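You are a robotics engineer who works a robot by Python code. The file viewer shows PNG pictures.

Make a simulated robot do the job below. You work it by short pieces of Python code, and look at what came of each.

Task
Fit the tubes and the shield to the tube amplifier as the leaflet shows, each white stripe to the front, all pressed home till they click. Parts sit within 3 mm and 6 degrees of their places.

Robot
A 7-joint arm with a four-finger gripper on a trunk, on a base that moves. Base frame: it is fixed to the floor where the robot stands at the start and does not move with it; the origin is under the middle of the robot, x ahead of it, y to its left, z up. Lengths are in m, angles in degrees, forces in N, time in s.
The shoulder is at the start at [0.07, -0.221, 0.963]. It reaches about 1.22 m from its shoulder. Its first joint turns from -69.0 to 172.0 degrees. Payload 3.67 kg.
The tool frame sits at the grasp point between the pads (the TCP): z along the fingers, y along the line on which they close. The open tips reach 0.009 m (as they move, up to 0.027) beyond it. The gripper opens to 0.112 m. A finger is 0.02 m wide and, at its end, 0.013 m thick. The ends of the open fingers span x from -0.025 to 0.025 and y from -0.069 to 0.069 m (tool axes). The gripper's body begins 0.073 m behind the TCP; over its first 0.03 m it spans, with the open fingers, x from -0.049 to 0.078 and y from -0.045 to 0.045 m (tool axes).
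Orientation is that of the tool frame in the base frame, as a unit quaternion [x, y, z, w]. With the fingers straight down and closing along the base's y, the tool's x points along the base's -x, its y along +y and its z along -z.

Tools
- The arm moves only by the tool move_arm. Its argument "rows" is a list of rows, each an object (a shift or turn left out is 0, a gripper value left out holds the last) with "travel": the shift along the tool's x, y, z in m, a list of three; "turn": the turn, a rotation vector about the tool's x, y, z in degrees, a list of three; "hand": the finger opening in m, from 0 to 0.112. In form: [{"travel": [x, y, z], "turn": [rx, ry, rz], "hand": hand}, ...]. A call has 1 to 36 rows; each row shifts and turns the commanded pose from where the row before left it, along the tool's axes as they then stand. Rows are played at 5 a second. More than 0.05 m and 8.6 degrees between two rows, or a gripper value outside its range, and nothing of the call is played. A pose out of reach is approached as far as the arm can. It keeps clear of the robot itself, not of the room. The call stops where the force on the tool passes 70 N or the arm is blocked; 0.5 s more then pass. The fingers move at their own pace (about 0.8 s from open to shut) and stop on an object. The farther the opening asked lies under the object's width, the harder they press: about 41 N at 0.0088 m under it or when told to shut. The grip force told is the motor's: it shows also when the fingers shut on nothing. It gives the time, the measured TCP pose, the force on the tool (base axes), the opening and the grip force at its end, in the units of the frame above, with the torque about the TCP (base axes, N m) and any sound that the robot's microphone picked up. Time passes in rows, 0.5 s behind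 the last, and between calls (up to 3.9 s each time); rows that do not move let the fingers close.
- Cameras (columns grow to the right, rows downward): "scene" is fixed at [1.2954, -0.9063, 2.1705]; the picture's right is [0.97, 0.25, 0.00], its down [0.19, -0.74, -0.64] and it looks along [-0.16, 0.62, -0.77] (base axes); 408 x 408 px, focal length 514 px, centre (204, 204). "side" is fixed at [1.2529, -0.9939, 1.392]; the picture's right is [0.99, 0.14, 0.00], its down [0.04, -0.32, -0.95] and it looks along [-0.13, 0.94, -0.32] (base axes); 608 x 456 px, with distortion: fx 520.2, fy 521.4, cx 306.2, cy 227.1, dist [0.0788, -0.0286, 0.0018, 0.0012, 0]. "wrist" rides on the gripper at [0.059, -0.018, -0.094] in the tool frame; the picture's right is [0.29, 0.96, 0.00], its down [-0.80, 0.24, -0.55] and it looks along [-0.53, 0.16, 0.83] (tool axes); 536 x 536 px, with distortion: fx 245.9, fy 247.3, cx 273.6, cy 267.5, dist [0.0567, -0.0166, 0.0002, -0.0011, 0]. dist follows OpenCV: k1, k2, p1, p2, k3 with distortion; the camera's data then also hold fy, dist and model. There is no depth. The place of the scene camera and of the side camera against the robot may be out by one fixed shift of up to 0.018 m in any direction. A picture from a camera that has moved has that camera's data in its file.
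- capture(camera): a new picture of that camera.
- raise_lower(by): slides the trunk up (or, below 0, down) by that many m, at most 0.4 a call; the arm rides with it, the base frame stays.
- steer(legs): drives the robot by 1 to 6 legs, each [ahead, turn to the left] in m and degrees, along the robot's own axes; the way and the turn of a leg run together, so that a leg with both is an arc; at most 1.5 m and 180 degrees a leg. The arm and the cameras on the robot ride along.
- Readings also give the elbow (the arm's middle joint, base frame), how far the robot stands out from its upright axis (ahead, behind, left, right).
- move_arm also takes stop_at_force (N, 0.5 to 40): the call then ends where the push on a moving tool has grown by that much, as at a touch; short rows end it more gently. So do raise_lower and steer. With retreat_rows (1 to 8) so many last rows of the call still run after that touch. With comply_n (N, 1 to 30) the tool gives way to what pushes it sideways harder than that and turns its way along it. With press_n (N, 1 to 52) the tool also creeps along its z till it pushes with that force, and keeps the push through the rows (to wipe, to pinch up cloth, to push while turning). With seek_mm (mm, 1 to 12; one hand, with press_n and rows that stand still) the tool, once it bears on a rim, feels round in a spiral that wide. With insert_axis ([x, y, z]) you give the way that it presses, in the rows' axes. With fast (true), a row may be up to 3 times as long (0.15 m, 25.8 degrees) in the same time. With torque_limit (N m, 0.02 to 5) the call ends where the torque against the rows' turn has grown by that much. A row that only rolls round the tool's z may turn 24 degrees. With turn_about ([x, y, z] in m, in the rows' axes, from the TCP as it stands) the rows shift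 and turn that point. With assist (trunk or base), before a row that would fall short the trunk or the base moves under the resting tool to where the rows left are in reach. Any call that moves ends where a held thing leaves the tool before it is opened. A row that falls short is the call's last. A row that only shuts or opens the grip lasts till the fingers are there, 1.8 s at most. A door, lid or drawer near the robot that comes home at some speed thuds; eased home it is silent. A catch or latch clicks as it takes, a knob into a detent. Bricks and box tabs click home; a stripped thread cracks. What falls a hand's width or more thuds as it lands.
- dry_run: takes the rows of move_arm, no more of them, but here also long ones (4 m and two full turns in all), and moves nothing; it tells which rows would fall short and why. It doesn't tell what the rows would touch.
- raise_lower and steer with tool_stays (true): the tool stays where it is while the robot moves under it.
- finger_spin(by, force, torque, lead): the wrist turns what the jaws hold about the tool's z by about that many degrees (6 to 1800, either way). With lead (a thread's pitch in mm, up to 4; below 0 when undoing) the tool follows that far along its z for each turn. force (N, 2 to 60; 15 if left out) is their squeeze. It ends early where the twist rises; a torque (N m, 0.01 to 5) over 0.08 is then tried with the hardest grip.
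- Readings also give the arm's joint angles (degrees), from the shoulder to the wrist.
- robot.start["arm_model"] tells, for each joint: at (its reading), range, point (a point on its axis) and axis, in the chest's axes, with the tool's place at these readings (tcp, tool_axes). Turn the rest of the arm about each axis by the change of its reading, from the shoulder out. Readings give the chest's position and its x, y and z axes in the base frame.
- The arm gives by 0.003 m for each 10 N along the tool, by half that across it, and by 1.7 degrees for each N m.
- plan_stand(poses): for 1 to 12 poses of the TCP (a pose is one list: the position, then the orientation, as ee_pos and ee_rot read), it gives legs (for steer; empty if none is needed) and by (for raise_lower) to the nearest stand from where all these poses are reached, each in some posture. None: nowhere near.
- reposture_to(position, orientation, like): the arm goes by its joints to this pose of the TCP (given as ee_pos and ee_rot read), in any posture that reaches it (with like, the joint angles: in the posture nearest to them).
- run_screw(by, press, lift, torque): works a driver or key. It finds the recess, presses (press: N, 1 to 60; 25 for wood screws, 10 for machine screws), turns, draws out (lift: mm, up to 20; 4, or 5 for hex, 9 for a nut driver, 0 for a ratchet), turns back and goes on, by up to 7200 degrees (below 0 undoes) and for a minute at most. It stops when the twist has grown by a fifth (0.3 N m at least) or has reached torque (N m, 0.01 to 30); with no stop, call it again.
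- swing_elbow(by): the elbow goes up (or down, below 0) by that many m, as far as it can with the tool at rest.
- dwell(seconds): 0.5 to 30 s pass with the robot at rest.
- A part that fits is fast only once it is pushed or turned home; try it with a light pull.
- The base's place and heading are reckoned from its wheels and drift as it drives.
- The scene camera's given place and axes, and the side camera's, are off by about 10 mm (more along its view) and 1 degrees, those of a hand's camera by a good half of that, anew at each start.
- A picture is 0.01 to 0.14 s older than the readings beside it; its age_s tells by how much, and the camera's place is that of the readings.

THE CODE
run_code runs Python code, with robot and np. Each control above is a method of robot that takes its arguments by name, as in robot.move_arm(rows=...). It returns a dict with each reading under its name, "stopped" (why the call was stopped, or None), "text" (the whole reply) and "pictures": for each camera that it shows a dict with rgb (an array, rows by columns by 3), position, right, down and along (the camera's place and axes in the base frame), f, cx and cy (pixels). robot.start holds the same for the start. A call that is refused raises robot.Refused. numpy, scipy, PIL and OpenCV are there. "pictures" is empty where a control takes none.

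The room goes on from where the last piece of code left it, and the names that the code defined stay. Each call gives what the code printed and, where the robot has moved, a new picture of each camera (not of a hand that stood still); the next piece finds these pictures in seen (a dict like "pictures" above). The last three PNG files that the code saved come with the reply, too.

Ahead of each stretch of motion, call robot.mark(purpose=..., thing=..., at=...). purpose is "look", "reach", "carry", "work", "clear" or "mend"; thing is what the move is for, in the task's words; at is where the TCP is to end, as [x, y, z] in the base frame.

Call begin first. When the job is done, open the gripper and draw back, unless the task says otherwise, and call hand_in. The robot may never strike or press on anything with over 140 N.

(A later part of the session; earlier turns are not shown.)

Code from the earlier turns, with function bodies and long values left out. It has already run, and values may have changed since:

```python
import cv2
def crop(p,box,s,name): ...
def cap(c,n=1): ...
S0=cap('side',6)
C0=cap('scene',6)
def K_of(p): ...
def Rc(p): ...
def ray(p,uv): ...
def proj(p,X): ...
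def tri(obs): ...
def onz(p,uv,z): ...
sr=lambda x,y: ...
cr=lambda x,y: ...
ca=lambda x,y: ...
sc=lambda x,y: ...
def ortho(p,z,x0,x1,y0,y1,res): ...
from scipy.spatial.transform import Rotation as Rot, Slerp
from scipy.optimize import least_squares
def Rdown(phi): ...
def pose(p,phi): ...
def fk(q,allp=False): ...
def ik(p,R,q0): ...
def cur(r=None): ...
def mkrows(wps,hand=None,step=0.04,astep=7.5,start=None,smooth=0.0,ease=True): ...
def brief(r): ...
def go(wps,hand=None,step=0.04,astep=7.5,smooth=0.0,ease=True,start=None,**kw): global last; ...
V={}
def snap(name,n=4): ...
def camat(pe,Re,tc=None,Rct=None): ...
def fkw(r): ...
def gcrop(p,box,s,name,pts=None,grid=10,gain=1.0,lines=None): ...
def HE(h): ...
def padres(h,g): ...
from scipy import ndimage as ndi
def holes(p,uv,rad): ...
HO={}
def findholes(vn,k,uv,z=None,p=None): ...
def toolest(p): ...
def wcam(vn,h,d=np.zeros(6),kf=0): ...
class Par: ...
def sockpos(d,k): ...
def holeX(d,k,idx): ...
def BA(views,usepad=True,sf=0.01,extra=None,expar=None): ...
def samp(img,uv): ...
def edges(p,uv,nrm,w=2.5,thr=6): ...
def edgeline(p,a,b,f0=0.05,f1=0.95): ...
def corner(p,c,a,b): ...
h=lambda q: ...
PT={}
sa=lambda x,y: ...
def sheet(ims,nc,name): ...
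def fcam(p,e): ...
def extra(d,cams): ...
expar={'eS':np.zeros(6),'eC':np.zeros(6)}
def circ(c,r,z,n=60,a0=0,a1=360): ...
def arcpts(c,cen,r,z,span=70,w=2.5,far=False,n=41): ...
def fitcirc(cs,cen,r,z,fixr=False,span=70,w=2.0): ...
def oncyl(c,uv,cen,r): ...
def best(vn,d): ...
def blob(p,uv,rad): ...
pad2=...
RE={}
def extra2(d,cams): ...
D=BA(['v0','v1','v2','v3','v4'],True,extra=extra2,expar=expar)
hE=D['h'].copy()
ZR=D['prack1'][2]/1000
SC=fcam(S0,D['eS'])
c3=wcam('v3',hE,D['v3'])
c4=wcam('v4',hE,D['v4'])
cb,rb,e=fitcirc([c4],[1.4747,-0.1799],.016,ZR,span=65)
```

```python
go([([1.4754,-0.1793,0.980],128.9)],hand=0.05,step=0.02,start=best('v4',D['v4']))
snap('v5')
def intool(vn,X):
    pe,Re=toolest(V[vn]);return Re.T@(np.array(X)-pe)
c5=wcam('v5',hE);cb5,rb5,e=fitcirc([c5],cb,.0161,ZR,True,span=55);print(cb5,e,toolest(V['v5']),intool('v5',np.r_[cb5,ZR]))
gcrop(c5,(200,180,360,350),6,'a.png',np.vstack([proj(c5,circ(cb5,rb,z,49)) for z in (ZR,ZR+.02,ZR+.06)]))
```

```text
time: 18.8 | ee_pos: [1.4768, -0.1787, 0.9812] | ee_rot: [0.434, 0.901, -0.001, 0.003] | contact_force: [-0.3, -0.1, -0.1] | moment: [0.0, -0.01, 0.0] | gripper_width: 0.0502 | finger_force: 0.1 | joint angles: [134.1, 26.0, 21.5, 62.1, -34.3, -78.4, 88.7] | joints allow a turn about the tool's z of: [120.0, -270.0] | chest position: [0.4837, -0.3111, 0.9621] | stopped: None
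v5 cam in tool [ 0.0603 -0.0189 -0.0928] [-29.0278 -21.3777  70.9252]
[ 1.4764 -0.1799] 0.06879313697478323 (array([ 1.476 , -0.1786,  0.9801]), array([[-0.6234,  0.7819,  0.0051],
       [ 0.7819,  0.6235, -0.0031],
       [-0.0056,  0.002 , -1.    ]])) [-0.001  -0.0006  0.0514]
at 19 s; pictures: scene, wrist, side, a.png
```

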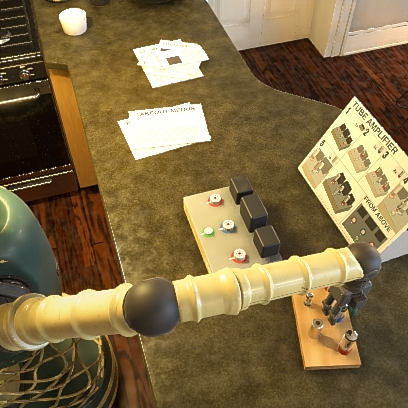

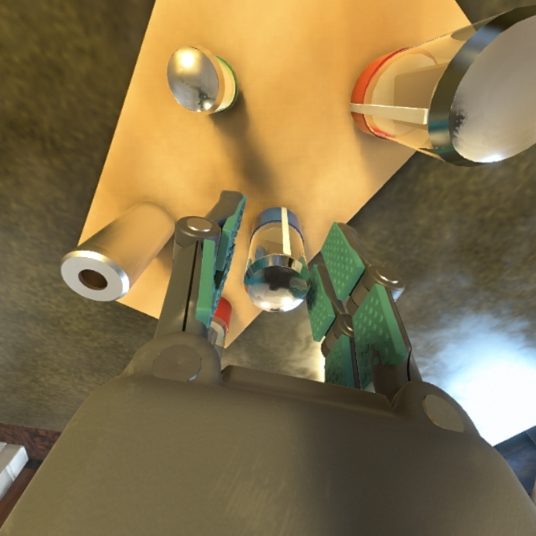

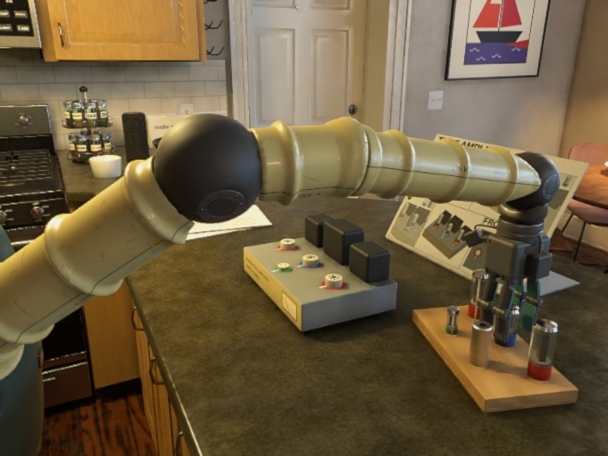

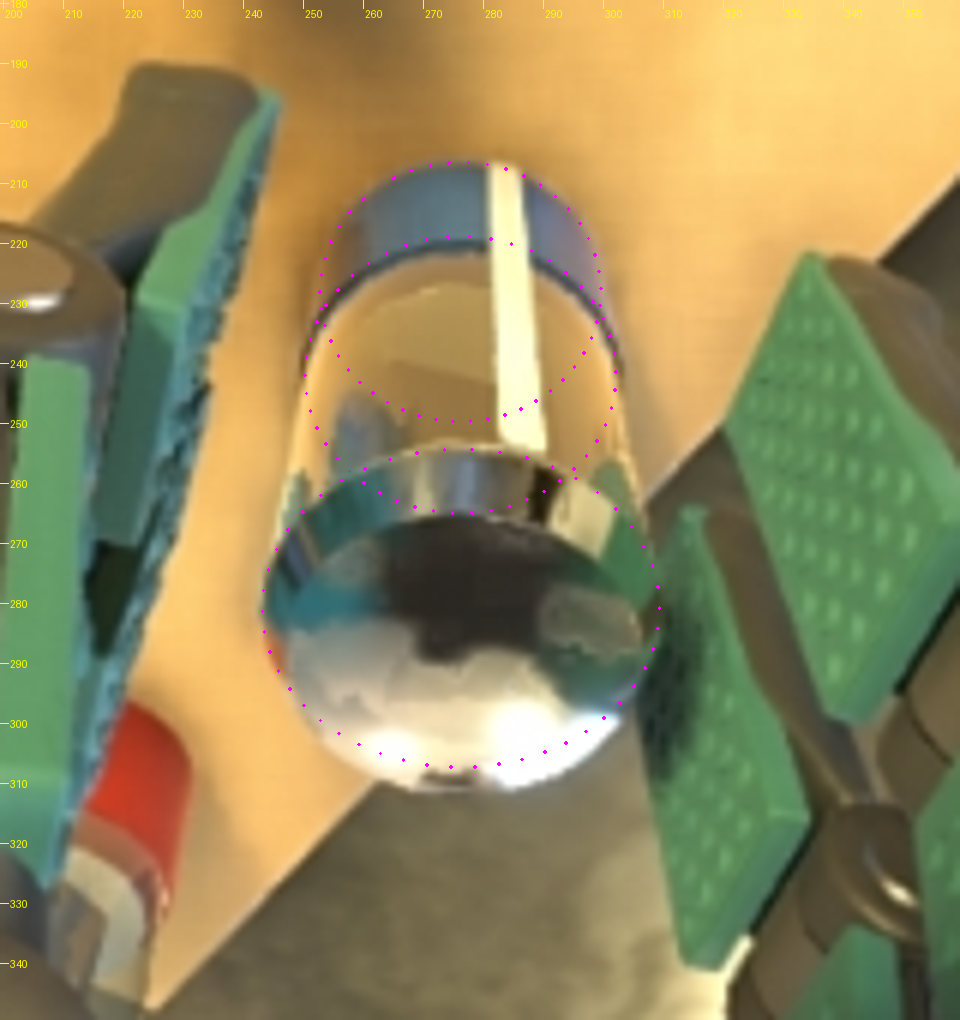

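```python
last=robot.move_arm(rows=[{'travel':[-0.0006,-0.0005,0],'hand':0.036},{'hand':0.023},{},{}]);brief(last)
snap('v6')
def tcam(vn):
    # camera in a tool-fixed frame with z up: X = tool x, Y = -tool y, Z = -tool z
    c=camat(np.zeros(3),Rdown(0),*HE(hE));c['rgb']=V[vn]['rgb'];return c
def held(vn,depth,r,H,box=(200,180,360,350),name='a.png',span=55,zs=(0.004,0.012,0.03,0.045)):
    c=tcam(vn);cen,_,e=fitcirc([c],[0,0],r,-depth,True,span=span,w=3)
    out=[]
    for z in zs:
        a=np.linspace(-35,35,281);S=samp(c['rgb'],proj(c,circ(cen,r+.0003,-depth+z,281,-35,35))).mean(1);i=S.argmax();th=(S.max()+np.median(S))/2
        l,_=ndi.label(S>th);out.append(round(float(a[l==l[i]].mean()),1))
    print('base centre',cen*1000,'res',round(e,2),'stripe',out)
    gcrop(c,box,6,name,np.vstack([proj(c,circ(cen,r,z-depth,49)) for z in (0,H)]))
    return cen,out
held('v5',0.0514,0.0161,0.06);held('v6',0.0514,0.0161,0.06)
```

```text
time: 20.2 | ee_pos: [1.4759, -0.1802, 0.9807] | ee_rot: [0.433, 0.902, 0.0, 0.002] | contact_force: [0.5, 0.3, 2.3] | mean force: [0.14, 0.02, 0.65] | moment: [0.02, -0.01, 0.04] | gripper_width: 0.0315 | finger_force: 32.2 | joint angles: [134.2, 26.1, 21.4, 62.3, -34.2, -78.3, 88.6] | joints allow a turn about the tool's z of: [120.0, -270.0] | chest position: [0.4839, -0.3112, 0.9622] | stopped: None
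v6 cam in tool [ 0.0599 -0.0169 -0.0944] [-28.9478 -21.5709  71.0933]
base centre [-0.9809  0.6156] res 0.11 stripe [-0.2, 0.1, -0.1, -0.1]
base centre [ 0.1829 -0.382 ] res 0.1 stripe [0.2, 0.4, -0.5, -0.6]
at 20 s; pictures: scene, wrist, side, a.png
```

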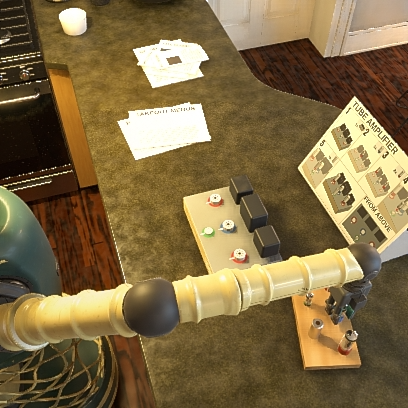

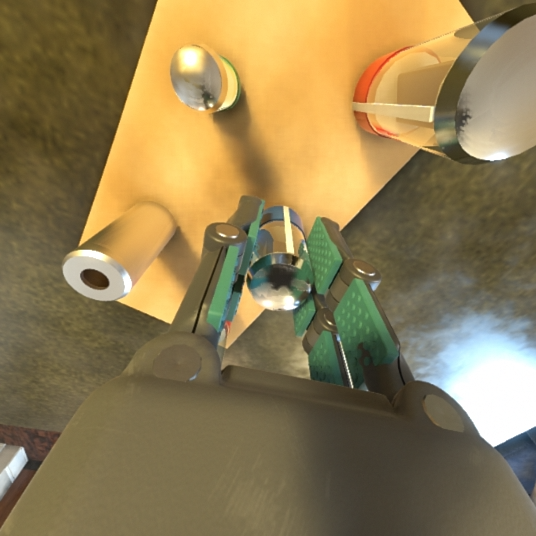

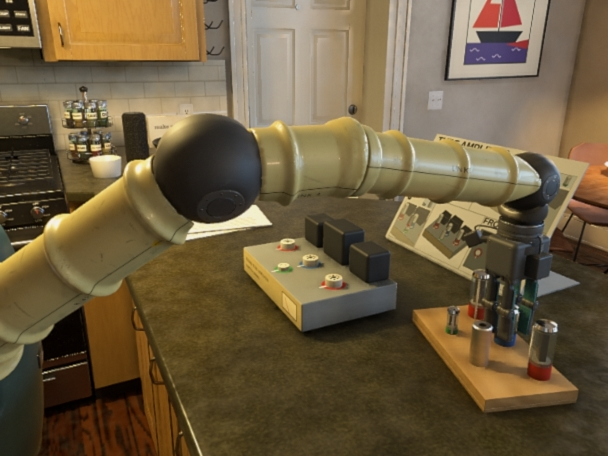

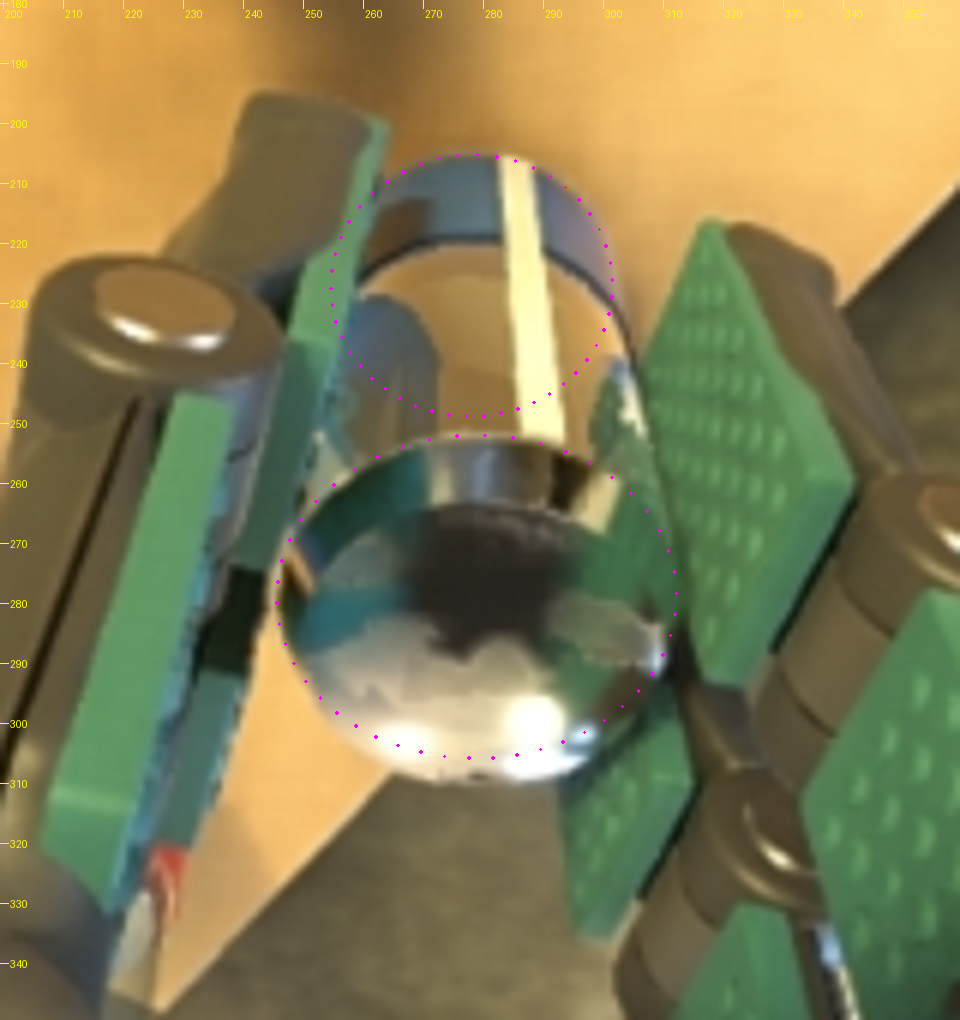

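```python
c2=wcam('v2',hE,D['v2']);c1=wcam('v1',hE,D['v1'])
tt=tri([(c2,(338,229)),(SC,sa(762,195))]);print('transformer corner',tt)
SK={k:sockpos(D,k) for k in 'LBRG'};YAW=D['yaw'][0];fr=Rdown(YAW)[:,0];print('gap',(SK['B']-tt[0])@fr)
assert tt[0][2]<1.055
p0,R0=toolest(V['v6']);sB=SK['B']
robot.mark(purpose='carry',thing='blue tube',at=[float(sB[0]),float(sB[1]),float(sB[2]+0.0514)])
def carry(p0,R0,tgt,zh,zt,phi,lift=0.03):
    global last
    p1=p0+[0,0,lift];rows=[{'travel':[float(v) for v in R0.T@[0,0,lift*f]]} for f in (0.15,0.33,0.52)]
    d=np.r_[tgt[:2]-p0[:2],0];u=d/np.linalg.norm(d);sl=Slerp([0,1],Rot.from_matrix([R0,Rdown(phi)]))
    rows+=mkrows([(np.r_[p0[:2],zt-0.03],R0),(np.r_[p0[:2]+u[:2]*0.04,zt],sl(0.12).as_matrix()),(np.r_[tgt[:2]-u[:2]*0.015,zt],sl(0.97).as_matrix()),(np.r_[tgt[:2],zt-0.02],phi),(np.r_[tgt[:2],zh],phi)],start=(p1,R0),smooth=0.8,step=0.036)
    last=robot.move_arm(rows=rows);brief(last)
carry(p0,R0,sB,1.072,1.145,YAW)
snap('v7');held('v7',0.0514,0.0161,0.06,box=(200,150,360,320));gcrop(V['v7']['side'],(270,190,350,280),11,'b.png')
```

```text
transformer corner (array([ 1.1961, -0.0111,  1.0434]), [np.float64(0.0004116698216521131), np.float64(0.0004116698216519153)])
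gap 0.05084662962297105
time: 24.9 | ee_pos: [1.1288, -0.0054, 1.0732] | ee_rot: [-0.297, 0.955, 0.002, 0.0] | contact_force: [0.1, 0.1, -0.7] | moment: [0.03, 0.0, 0.0] | gripper_width: 0.0312 | finger_force: 31.7 | joint angles: [147.4, 23.5, 45.9, 94.6, -39.2, -78.7, 42.2] | joints allow a turn about the tool's z of: [170.0, -230.0] | chest position: [0.4838, -0.3112, 0.963] | stopped: None
v7 cam in tool [ 0.0599 -0.0164 -0.0944] [-28.6507 -21.3699  71.0204]
base centre [ 3.294  -0.0577] res 0.38 stripe [5.6, 5.9, 7.8, 8.9]
at 25 s; pictures: scene, wrist, side, a.png, b.png
```

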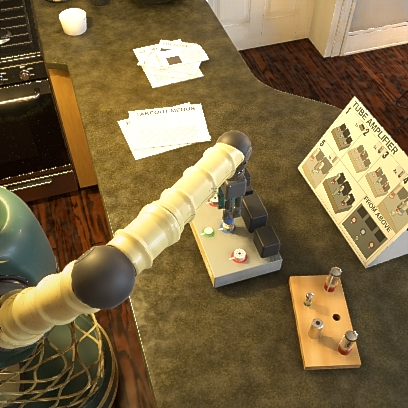

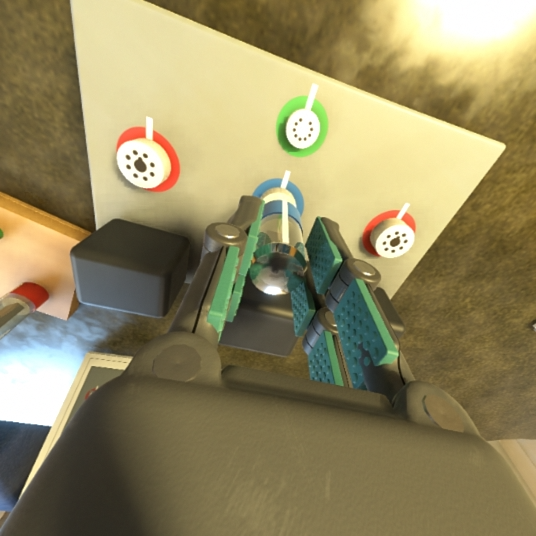

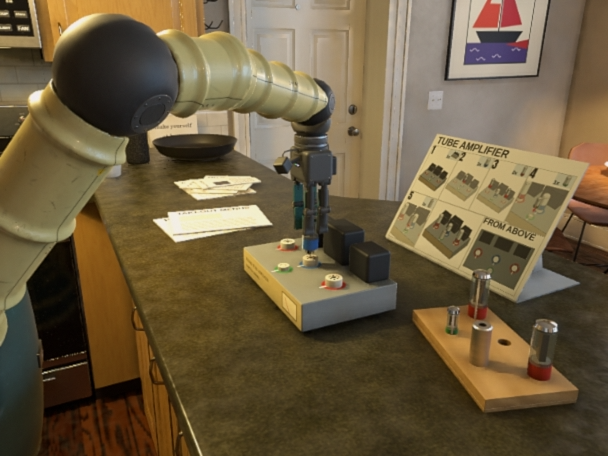

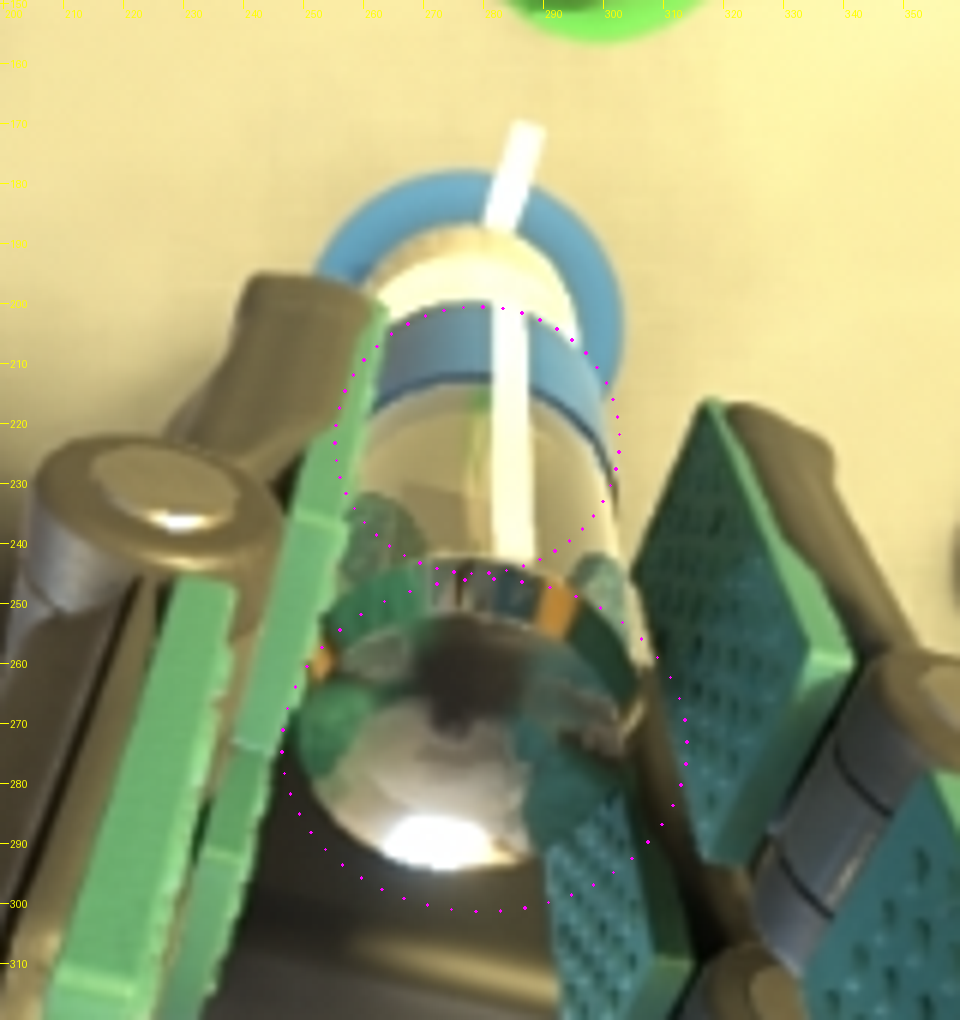

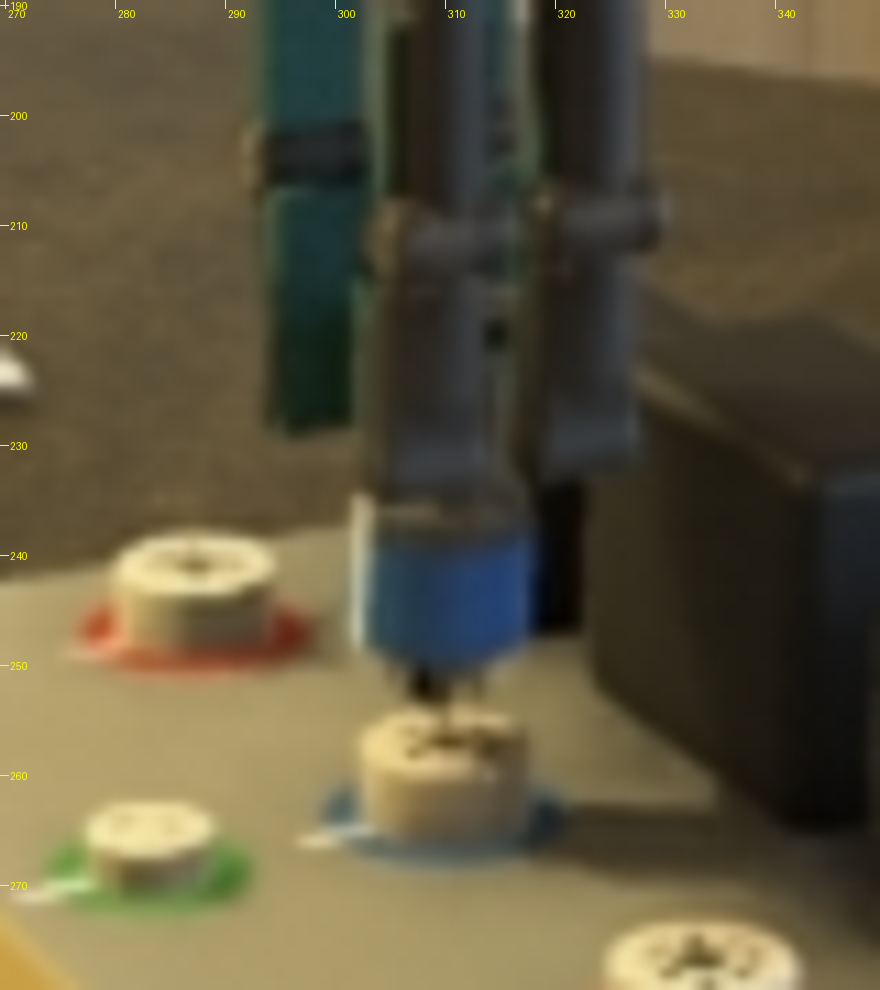

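```python
def locate(vn,keys='LBRG',verbose=True):
    c=wcam(vn,hE)
    for k in keys:
        uv=proj(c,SK[k])[0];HO[vn,k]={}
        if 15<uv[0]<520 and 15<uv[1]<380:
            hs=holes(V[vn],uv,30);idx=list(range(1,10)) if k=='G' else list(range(8));pr=proj(c,holeX(D,k,idx))
            if len(hs)==0:continue
            bestn=(-1,None)
            for dx in np.arange(-5,5.1,.5):
                for dy in np.arange(-5,5.1,.5):
                    dd=np.linalg.norm(pr[:,None]+[dx,dy]-hs[None],axis=2);sc=np.exp(-dd.min(1)**2).sum()
                    if sc>bestn[0]:bestn=(sc,dd)
            dd=bestn[1];o={i:hs[dd[j].argmin()] for j,i in enumerate(idx) if dd[j].min()<0.9}
            if len(o)>=5:HO[vn,k]=o
    def f(d):
        c=wcam(vn,hE,d);return np.concatenate([d[:3]/0.8,d[3:]/0.13]+[(proj(c,holeX(D,k,list(HO[vn,k])))-np.array(list(HO[vn,k].values()))).ravel()/0.2 for k in keys if HO[vn,k]])
    s=least_squares(f,np.zeros(6));print({k:len(HO[vn,k]) for k in keys},'dev',np.round(s.x,2),'chi2',round(2*s.cost,1),len(s.fun)-6)
    V[vn]['d']=s.x;return best(vn,s.x)
p7,R7=locate('v7','LRG');print(p7,Rot.from_matrix(Rdown(YAW).T@R7).as_rotvec(degrees=True))
c=tcam('v7')
ims=[]
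for dep in(0.060,0.063):
    ims.append(gcrop(c,(235,170,320,305),8,None,np.vstack([proj(c,circ([0,0],.0161,z-dep,49)) for z in (0,0.06)]+[proj(c,[[.0164,0,z-dep] for z in np.arange(0,.06,.005)])])))
sheet(ims,2,'a.png')
s7=dict(SC);s7['rgb']=V['v7']['side']['rgb'];B=p7+R7@[0,0,0.062]
gcrop(s7,(290,225,330,275),20,'b.png',np.vstack([proj(s7,circ(B,.016,B[2],25)),proj(s7,circ(sB,.016,sB[2],25)),proj(s7,[sB,B,B-[0,0,.014]])]))
held('v7',0.062,0.0161,0.06,box=(200,150,360,320),name='c.png',span=45)
```

```text
{'L': 8, 'R': 8, 'G': 9} dev [ 0.14 -1.33 -0.12 -0.04 -0.05  0.02] chi2 26.4 50
[ 1.1283 -0.0065  1.0727] [-0.1045  0.0602 -0.2279]
base centre [ 0.3431 -0.2575] res 0.1 stripe [2.0, 2.1, 3.9, 5.2]
at 25 s; pictures: a.png, b.png, c.png
```

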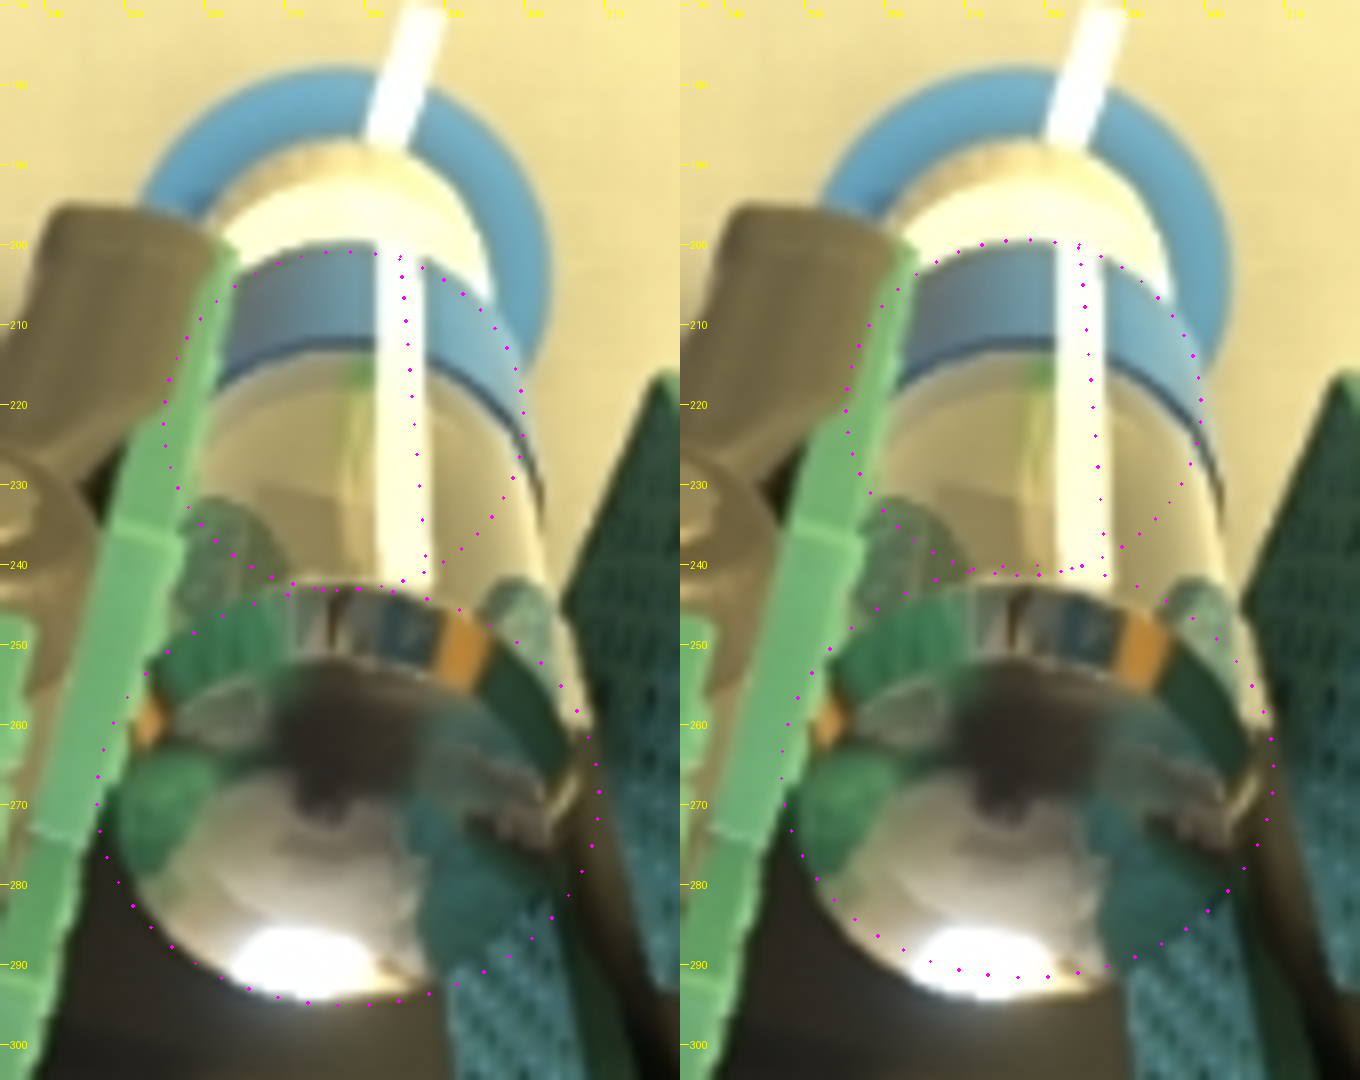

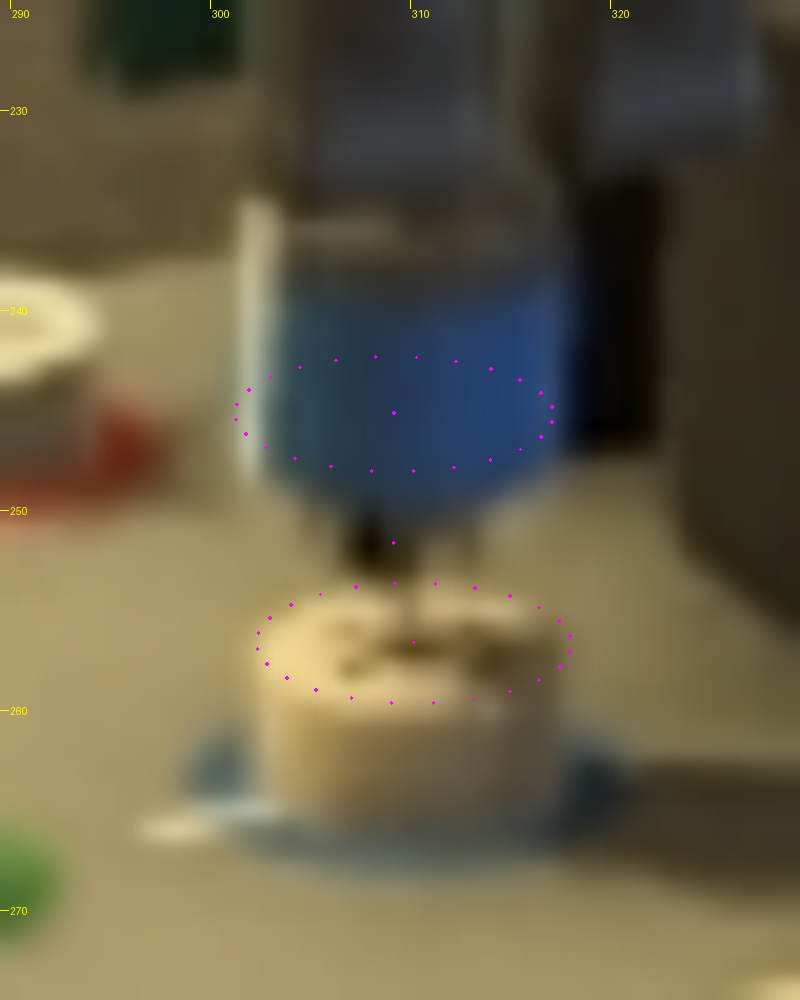

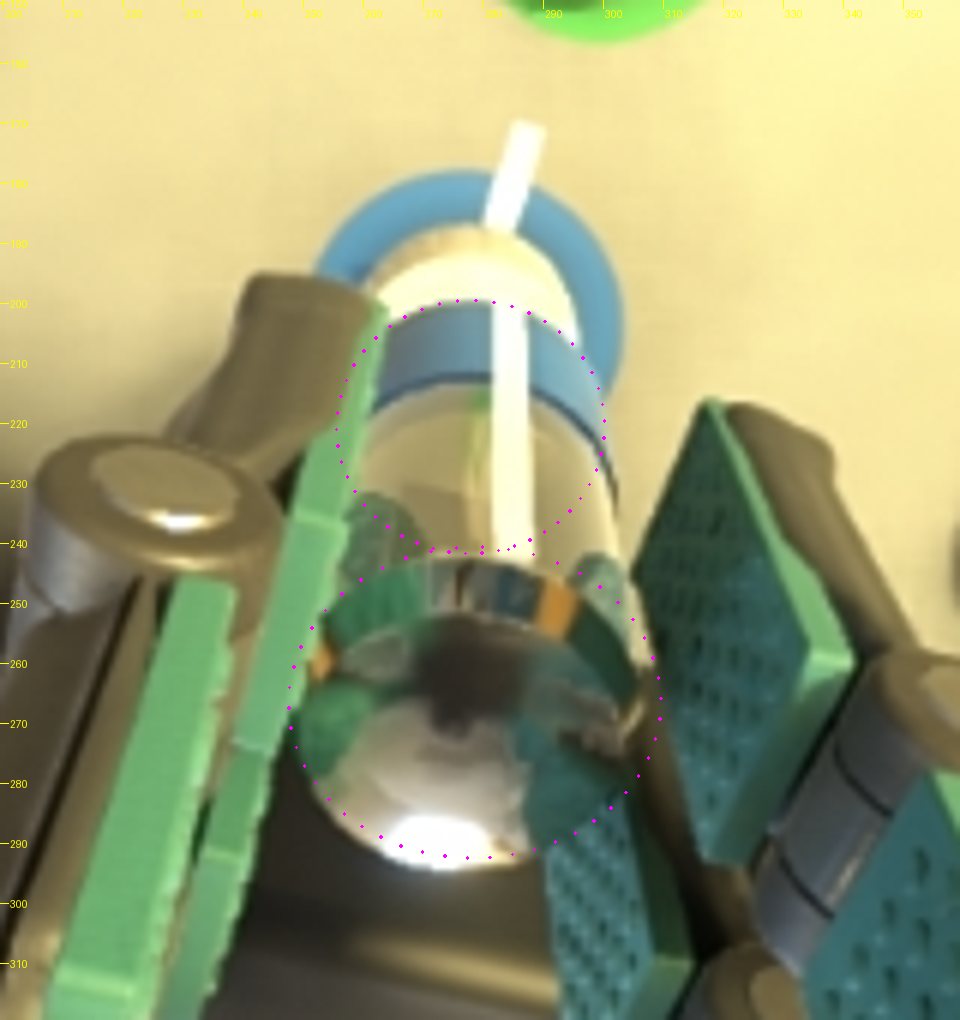

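```python
def ring(x,r,z,a):
    # x: cx,cy,depth (mm), lean x,y (deg) in the z-up tool frame
    Rr=Rot.from_rotvec(np.radians([-x[4],x[3],0])).as_matrix();a=np.radians(a)
    return np.array([x[0],x[1],-x[2]])/1000+(Rr@np.c_[r*np.cos(a),r*np.sin(a),np.full(len(a),z)].T).T/1000
def ringedges(c,x,r,z,a,w=1.8):
    uv=proj(c,ring(x,r,z,a));t=np.gradient(uv,axis=0);nr=np.c_[-t[:,1],t[:,0]];nr/=np.linalg.norm(nr,axis=1)[:,None]
    e,ok=edges(c,uv,nr,w);return e[ok],nr[ok],a[ok]
def tocam(c,pe,Re):
    A=Rdown(0)@Re.T;o=dict(c);R=A@Rc(c);o.update(position=A@(c['position']-pe),right=R[:,0],down=R[:,1],along=R[:,2]);return o
x5=np.array([-0.98,0.62,51.4,0.3,0.1]);c=tcam('v5')
RG=[[16.1,0,np.arange(-35,55,3.)],[16,22,np.arange(-35,60,3.)],[16,60,np.arange(-35,60,3.)],[15,67,np.arange(-25,60,3.)],[14,67,np.arange(140,260,3.)]]
for g in RG:
    for it in range(3):
        e,nr,a=ringedges(c,x5,g[0],g[1],g[2]);s=least_squares(lambda y:((proj(c,ring(x5,y[0],y[1],a))-e)*nr).sum(1),g[:2],loss='soft_l1',f_scale=.2);g[:2]=list(s.x)
    print(np.round(g[:2],2),np.median(abs(s.fun)))
def fitheld(vn,x0,RG,side=None,box=(235,170,320,315),name='a.png',zs=(4,12,30,45,55),rs=16.4):
    c=tcam(vn);x=np.array(x0,float)
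    for it in range(4):
        E=[(c,g[0],g[1])+ringedges(c,x,*g)+(1,) for g in RG]
        if side is not None:E.append((side,RG[0][0],0)+ringedges(side,x,RG[0][0],0,np.arange(20,125,6.))+(1,))
        s=least_squares(lambda y:np.concatenate([((proj(cc,ring(y,r,z,a))-e)*nr).sum(1)*w for cc,r,z,e,nr,a,w in E]),x,loss='soft_l1',f_scale=.2);x=s.x
    out=[]
    for z in zs:
        a=np.linspace(-30,30,241);S=samp(c['rgb'],proj(c,ring(x,rs,z,a))).mean(1);i=S.argmax();l,_=ndi.label(S>(S.max()+np.median(S))/2);out.append(round(float(a[l==l[i]].mean()),1))
    print(vn,'held',np.round(x,2),'res',round(np.median(abs(s.fun)),2),'stripe',out)
    im=gcrop(c,box,8,name,np.vstack([proj(c,ring(x,*g)) for g in RG]));return x,np.median(out)
fitheld('v6',[0.2,-0.4,51.4,0,0],RG,name='b.png')
x7,st=fitheld('v7',[-1,0,66,0,0],RG);x7,st=fitheld('v7',[-1,0,66,0,0],RG,tocam(s7,p7,R7))
gcrop(s7,(290,225,330,275),20,'c.png',proj(tocam(s7,p7,R7),ring(x7,16.1,0,np.arange(0,360,15))))
```

```text
[16.45  1.25] 0.09789987274704837
[15.63 23.43] 0.1139802553304955
[15.41 59.71] 0.6180157798340576
[14.53 67.85] 0.11976902704327239
[14.34 65.63] 0.21904226148853695
v6 held [ 0.21 -0.34 51.32  0.51 -0.15] res 0.21 stripe [0.2, 0.4, 0.1, 0.1, 0.4]
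v7 held [-0.95 -0.69 66.95 -1.55  0.66] res 0.21 stripe [1.2, 0.9, 1.2, 1.5, 1.4]
v7 held [-0.94 -0.69 66.87 -1.53  0.68] res 0.21 stripe [1.2, 0.9, 1.2, 1.5, 1.4]
at 25 s; pictures: b.png, a.png, c.png
```

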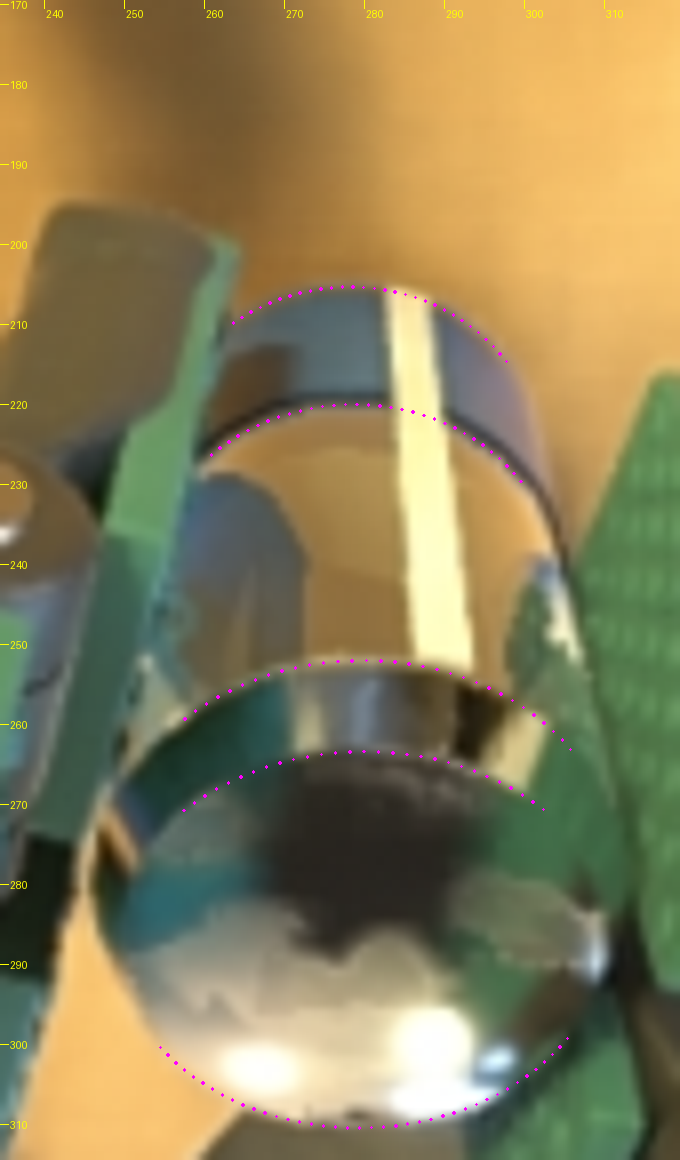

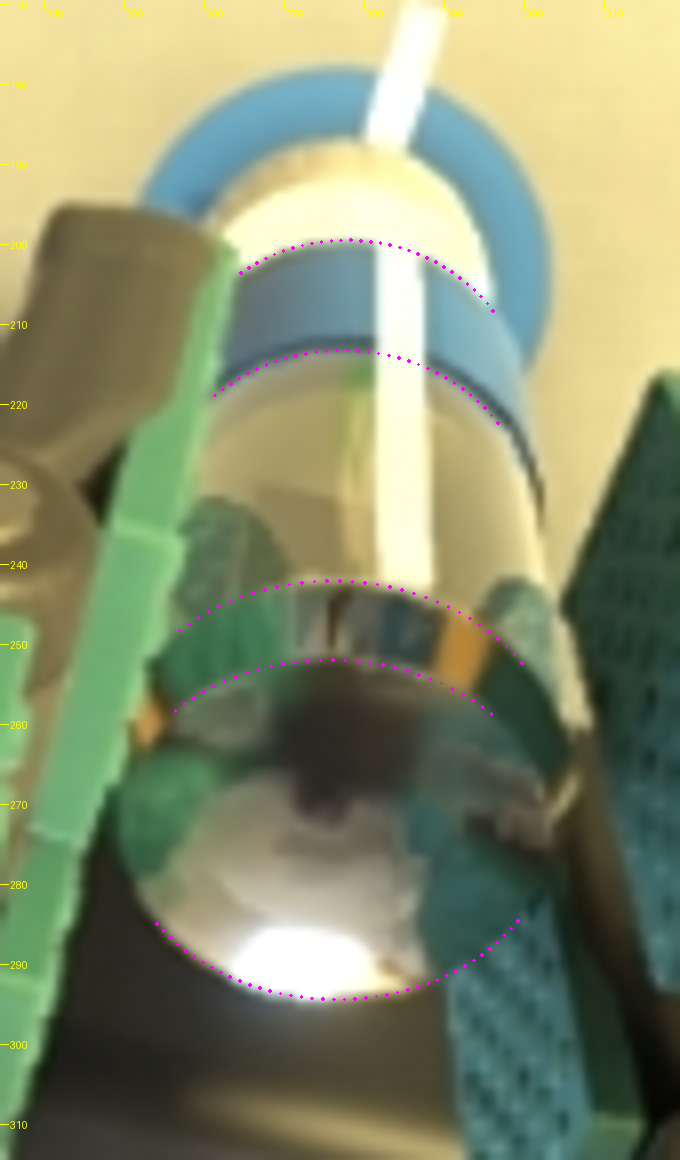

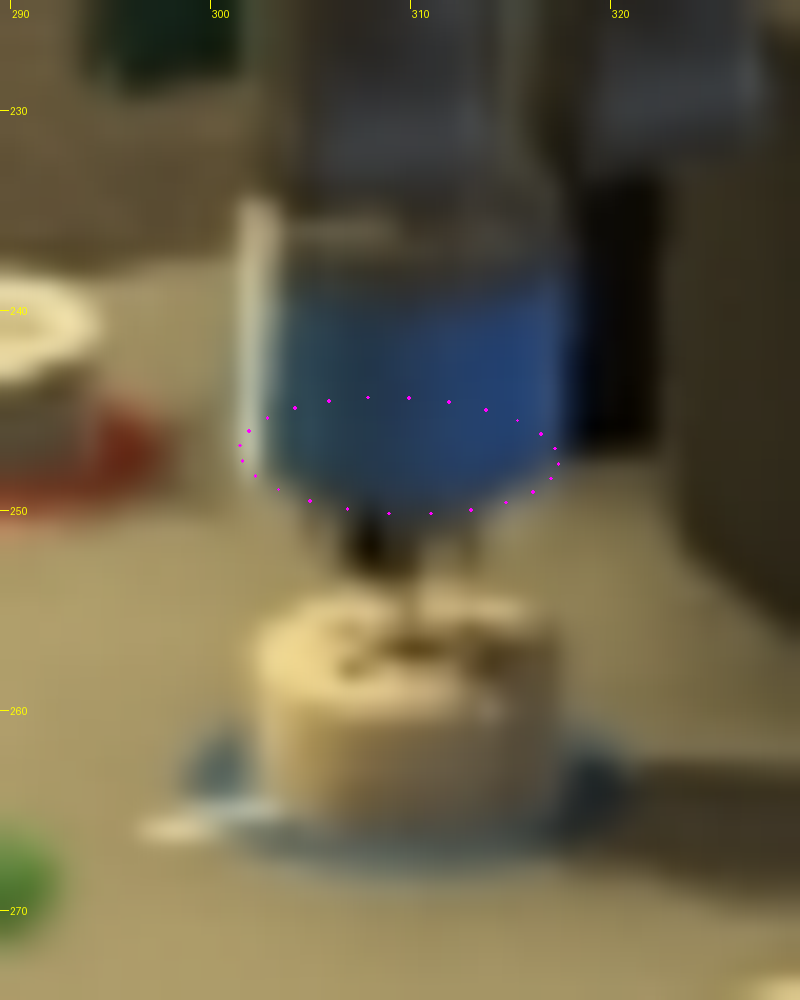

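```python
def aim(x,st,tgt):
    Rr=Rot.from_rotvec(np.radians([-x[4],x[3],0])).as_matrix()@Rot.from_euler('z',st,degrees=True).as_matrix()
    Rw=Rot.from_euler('z',YAW,degrees=True).as_matrix()@Rr.T
    return np.array(tgt)-Rw@np.array([x[0],x[1],-x[2]])/1000,Rw@Rdown(0)
def err(x,st,pe,Re,s):
    Rw=Re@Rdown(0).T;A=Rot.from_euler('z',YAW,degrees=True).as_matrix()
    Rr=Rot.from_rotvec(np.radians([-x[4],x[3],0])).as_matrix()@Rot.from_euler('z',st,degrees=True).as_matrix()
    e=A.T@(pe+Rw@np.array([x[0],x[1],-x[2]])/1000-s)*1000;a=Rot.from_matrix(A.T@Rw@Rr).as_rotvec(degrees=True)
    print('part vs socket mm',np.round(e,2),'deg',np.round(a,2));return e,a
def sidec(vn):
    s=dict(SC);s['rgb']=V[vn]['side']['rgb'];return s
err(x7,st,p7,R7,sB)
go([aim(x7,st,sB+[0,0,0.017])],start=(p7,R7),step=0.01)
snap('v8');p8,R8=locate('v8','LRG');x8,st=fitheld('v8',x7,RG);err(x8,st,p8,R8,sB)
gcrop(sidec('v8'),(290,225,330,275),20,'b.png')
```

```text
part vs socket mm [ 1.69 -0.22 20.6 ] deg [-0.8  -1.58  1.43]
time: 25.5 | ee_pos: [1.1301, -0.0066, 1.0691] | ee_rot: [-0.285, 0.958, 0.0, 0.014] | contact_force: [0.4, 0.1, -0.1] | moment: [0.03, 0.02, 0.0] | gripper_width: 0.0312 | finger_force: 32.2 | joint angles: [148.3, 23.2, 45.2, 95.8, -40.1, -77.0, 44.1] | joints allow a turn about the tool's z of: [170.0, -230.0] | chest position: [0.484, -0.3111, 0.963] | stopped: None
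v8 cam in tool [ 0.0612 -0.016  -0.0949] [-28.9554 -21.5081  70.8957]
{'L': 8, 'R': 8, 'G': 9} dev [-0.57 -0.27  0.67  0.08  0.04  0.01] chi2 49.9 50
v8 held [-0.82 -0.71 66.69 -1.53  0.69] res 0.2 stripe [1.5, 1.0, 1.5, 1.6, 1.6]
part vs socket mm [ 0.05  0.51 17.77] deg [-0.33  0.02  0.35]
at 25 s; pictures: scene, wrist, side, a.png, b.png
```

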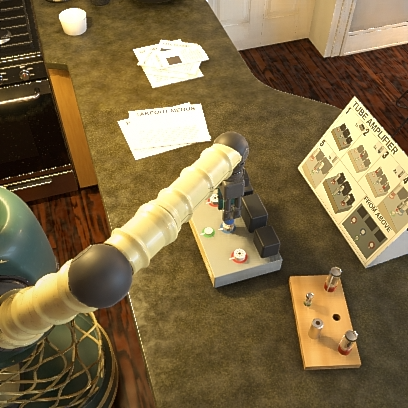

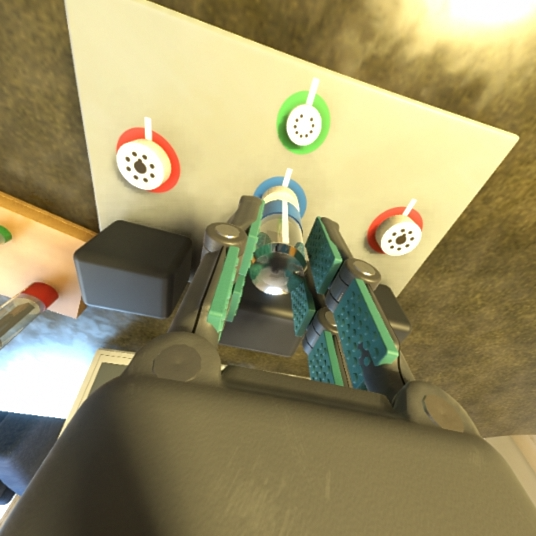

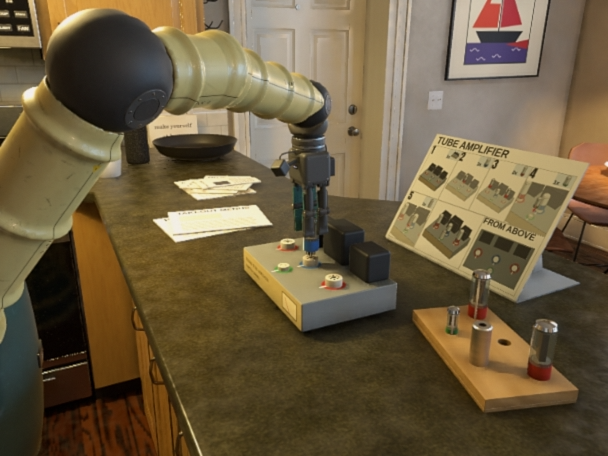

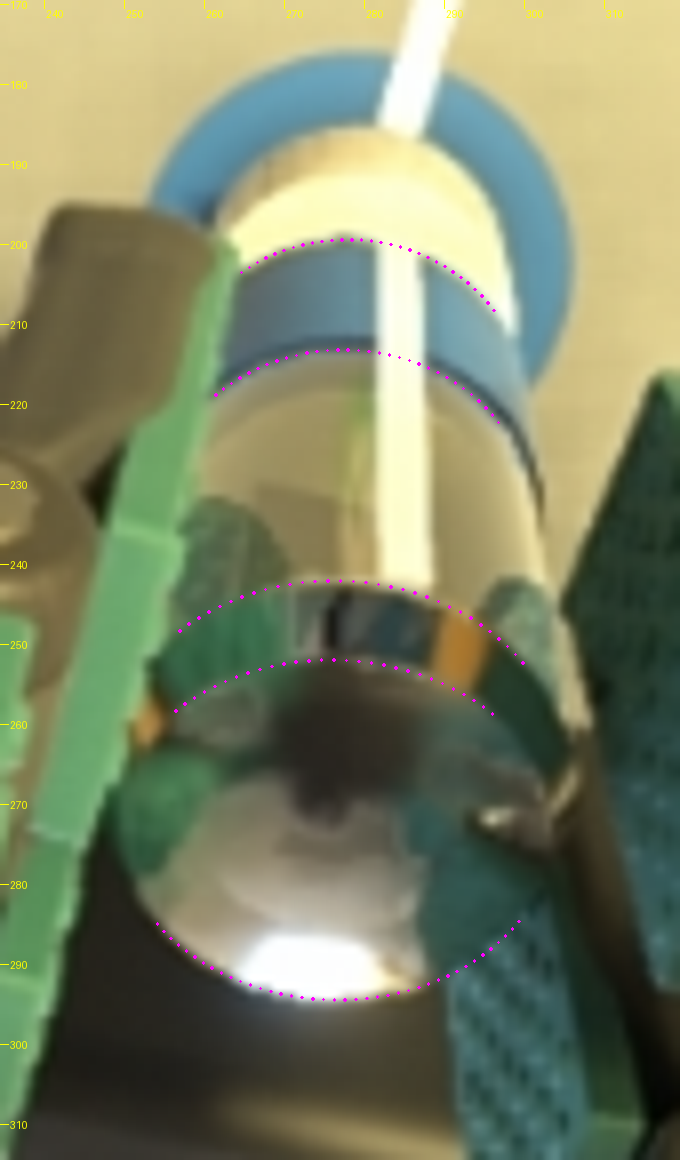

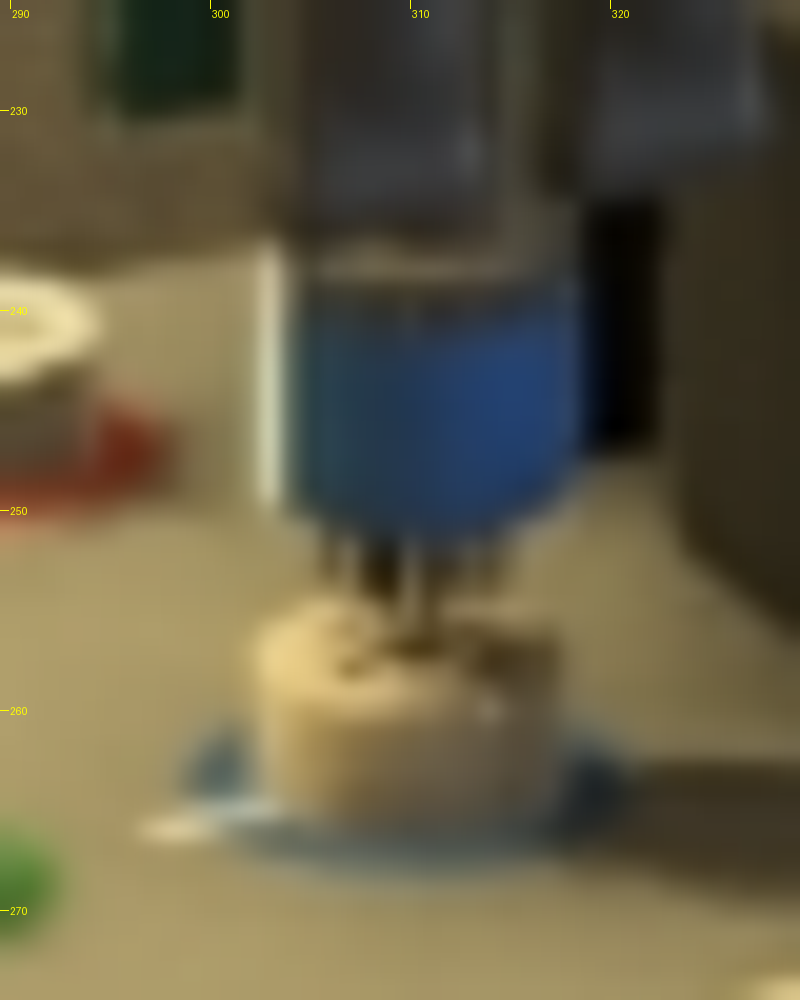

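```python
def wrow(d,R=None,**k):
    R=cur()[1] if R is None else R
    return dict(travel=[float(v) for v in R.T@np.array(d)],**k)
Aw=Rot.from_euler('z',YAW,degrees=True).as_matrix()
robot.mark(purpose='work',thing='blue tube',at=[float(v) for v in aim(x8,st,sB)[0]])
rows=[wrow(Aw@[0.0004,-0.0005,-0.002],R8)]+[wrow([0,0,-0.002],R8)]*9
last=robot.move_arm(rows=rows,stop_at_force=10);brief(last)
snap('v9');p9,R9=locate('v9','LRG');x9,st=fitheld('v9',x8,RG);err(x9,st,p9,R9,sB)
gcrop(sidec('v9'),(290,225,330,275),20,'b.png')
```

```text
time: 28.3 | ee_pos: [1.1289, -0.0058, 1.0518] | ee_rot: [-0.286, 0.958, 0.001, 0.017] | contact_force: [1.1, 2.0, -1.8] | moment: [0.16, -0.12, 0.01] | gripper_width: 0.0312 | finger_force: 32.4 | joint angles: [148.0, 23.2, 44.3, 97.3, -40.7, -74.7, 44.6] | joints allow a turn about the tool's z of: [170.0, -230.0] | chest position: [0.4839, -0.3109, 0.9629] | heard: snap | stopped in row 10: the force on the tool changed by as much as was asked; the commanded pose now lies on the row's line, as far along as the tool got | stopped: stopped in row 10: the force on the tool changed by as much as was asked; the commanded pose now lies on the row's line, as far along as the tool got
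v9 cam in tool [ 0.0606 -0.0174 -0.094 ] [-29.0237 -21.5092  70.9974]
{'L': 8, 'R': 7, 'G': 9} dev [-0.74 -0.45  0.71 -0.02  0.04 -0.13] chi2 71.5 48
v9 held [-0.93 -0.74 66.63 -1.28  0.67] res 0.21 stripe [1.9, 1.6, 1.6, 1.5, 1.4]
part vs socket mm [ 0.05 -0.02  0.19] deg [-0.26  0.58  0.38]
at 28 s; pictures: scene, wrist, side, a.png, b.png
```

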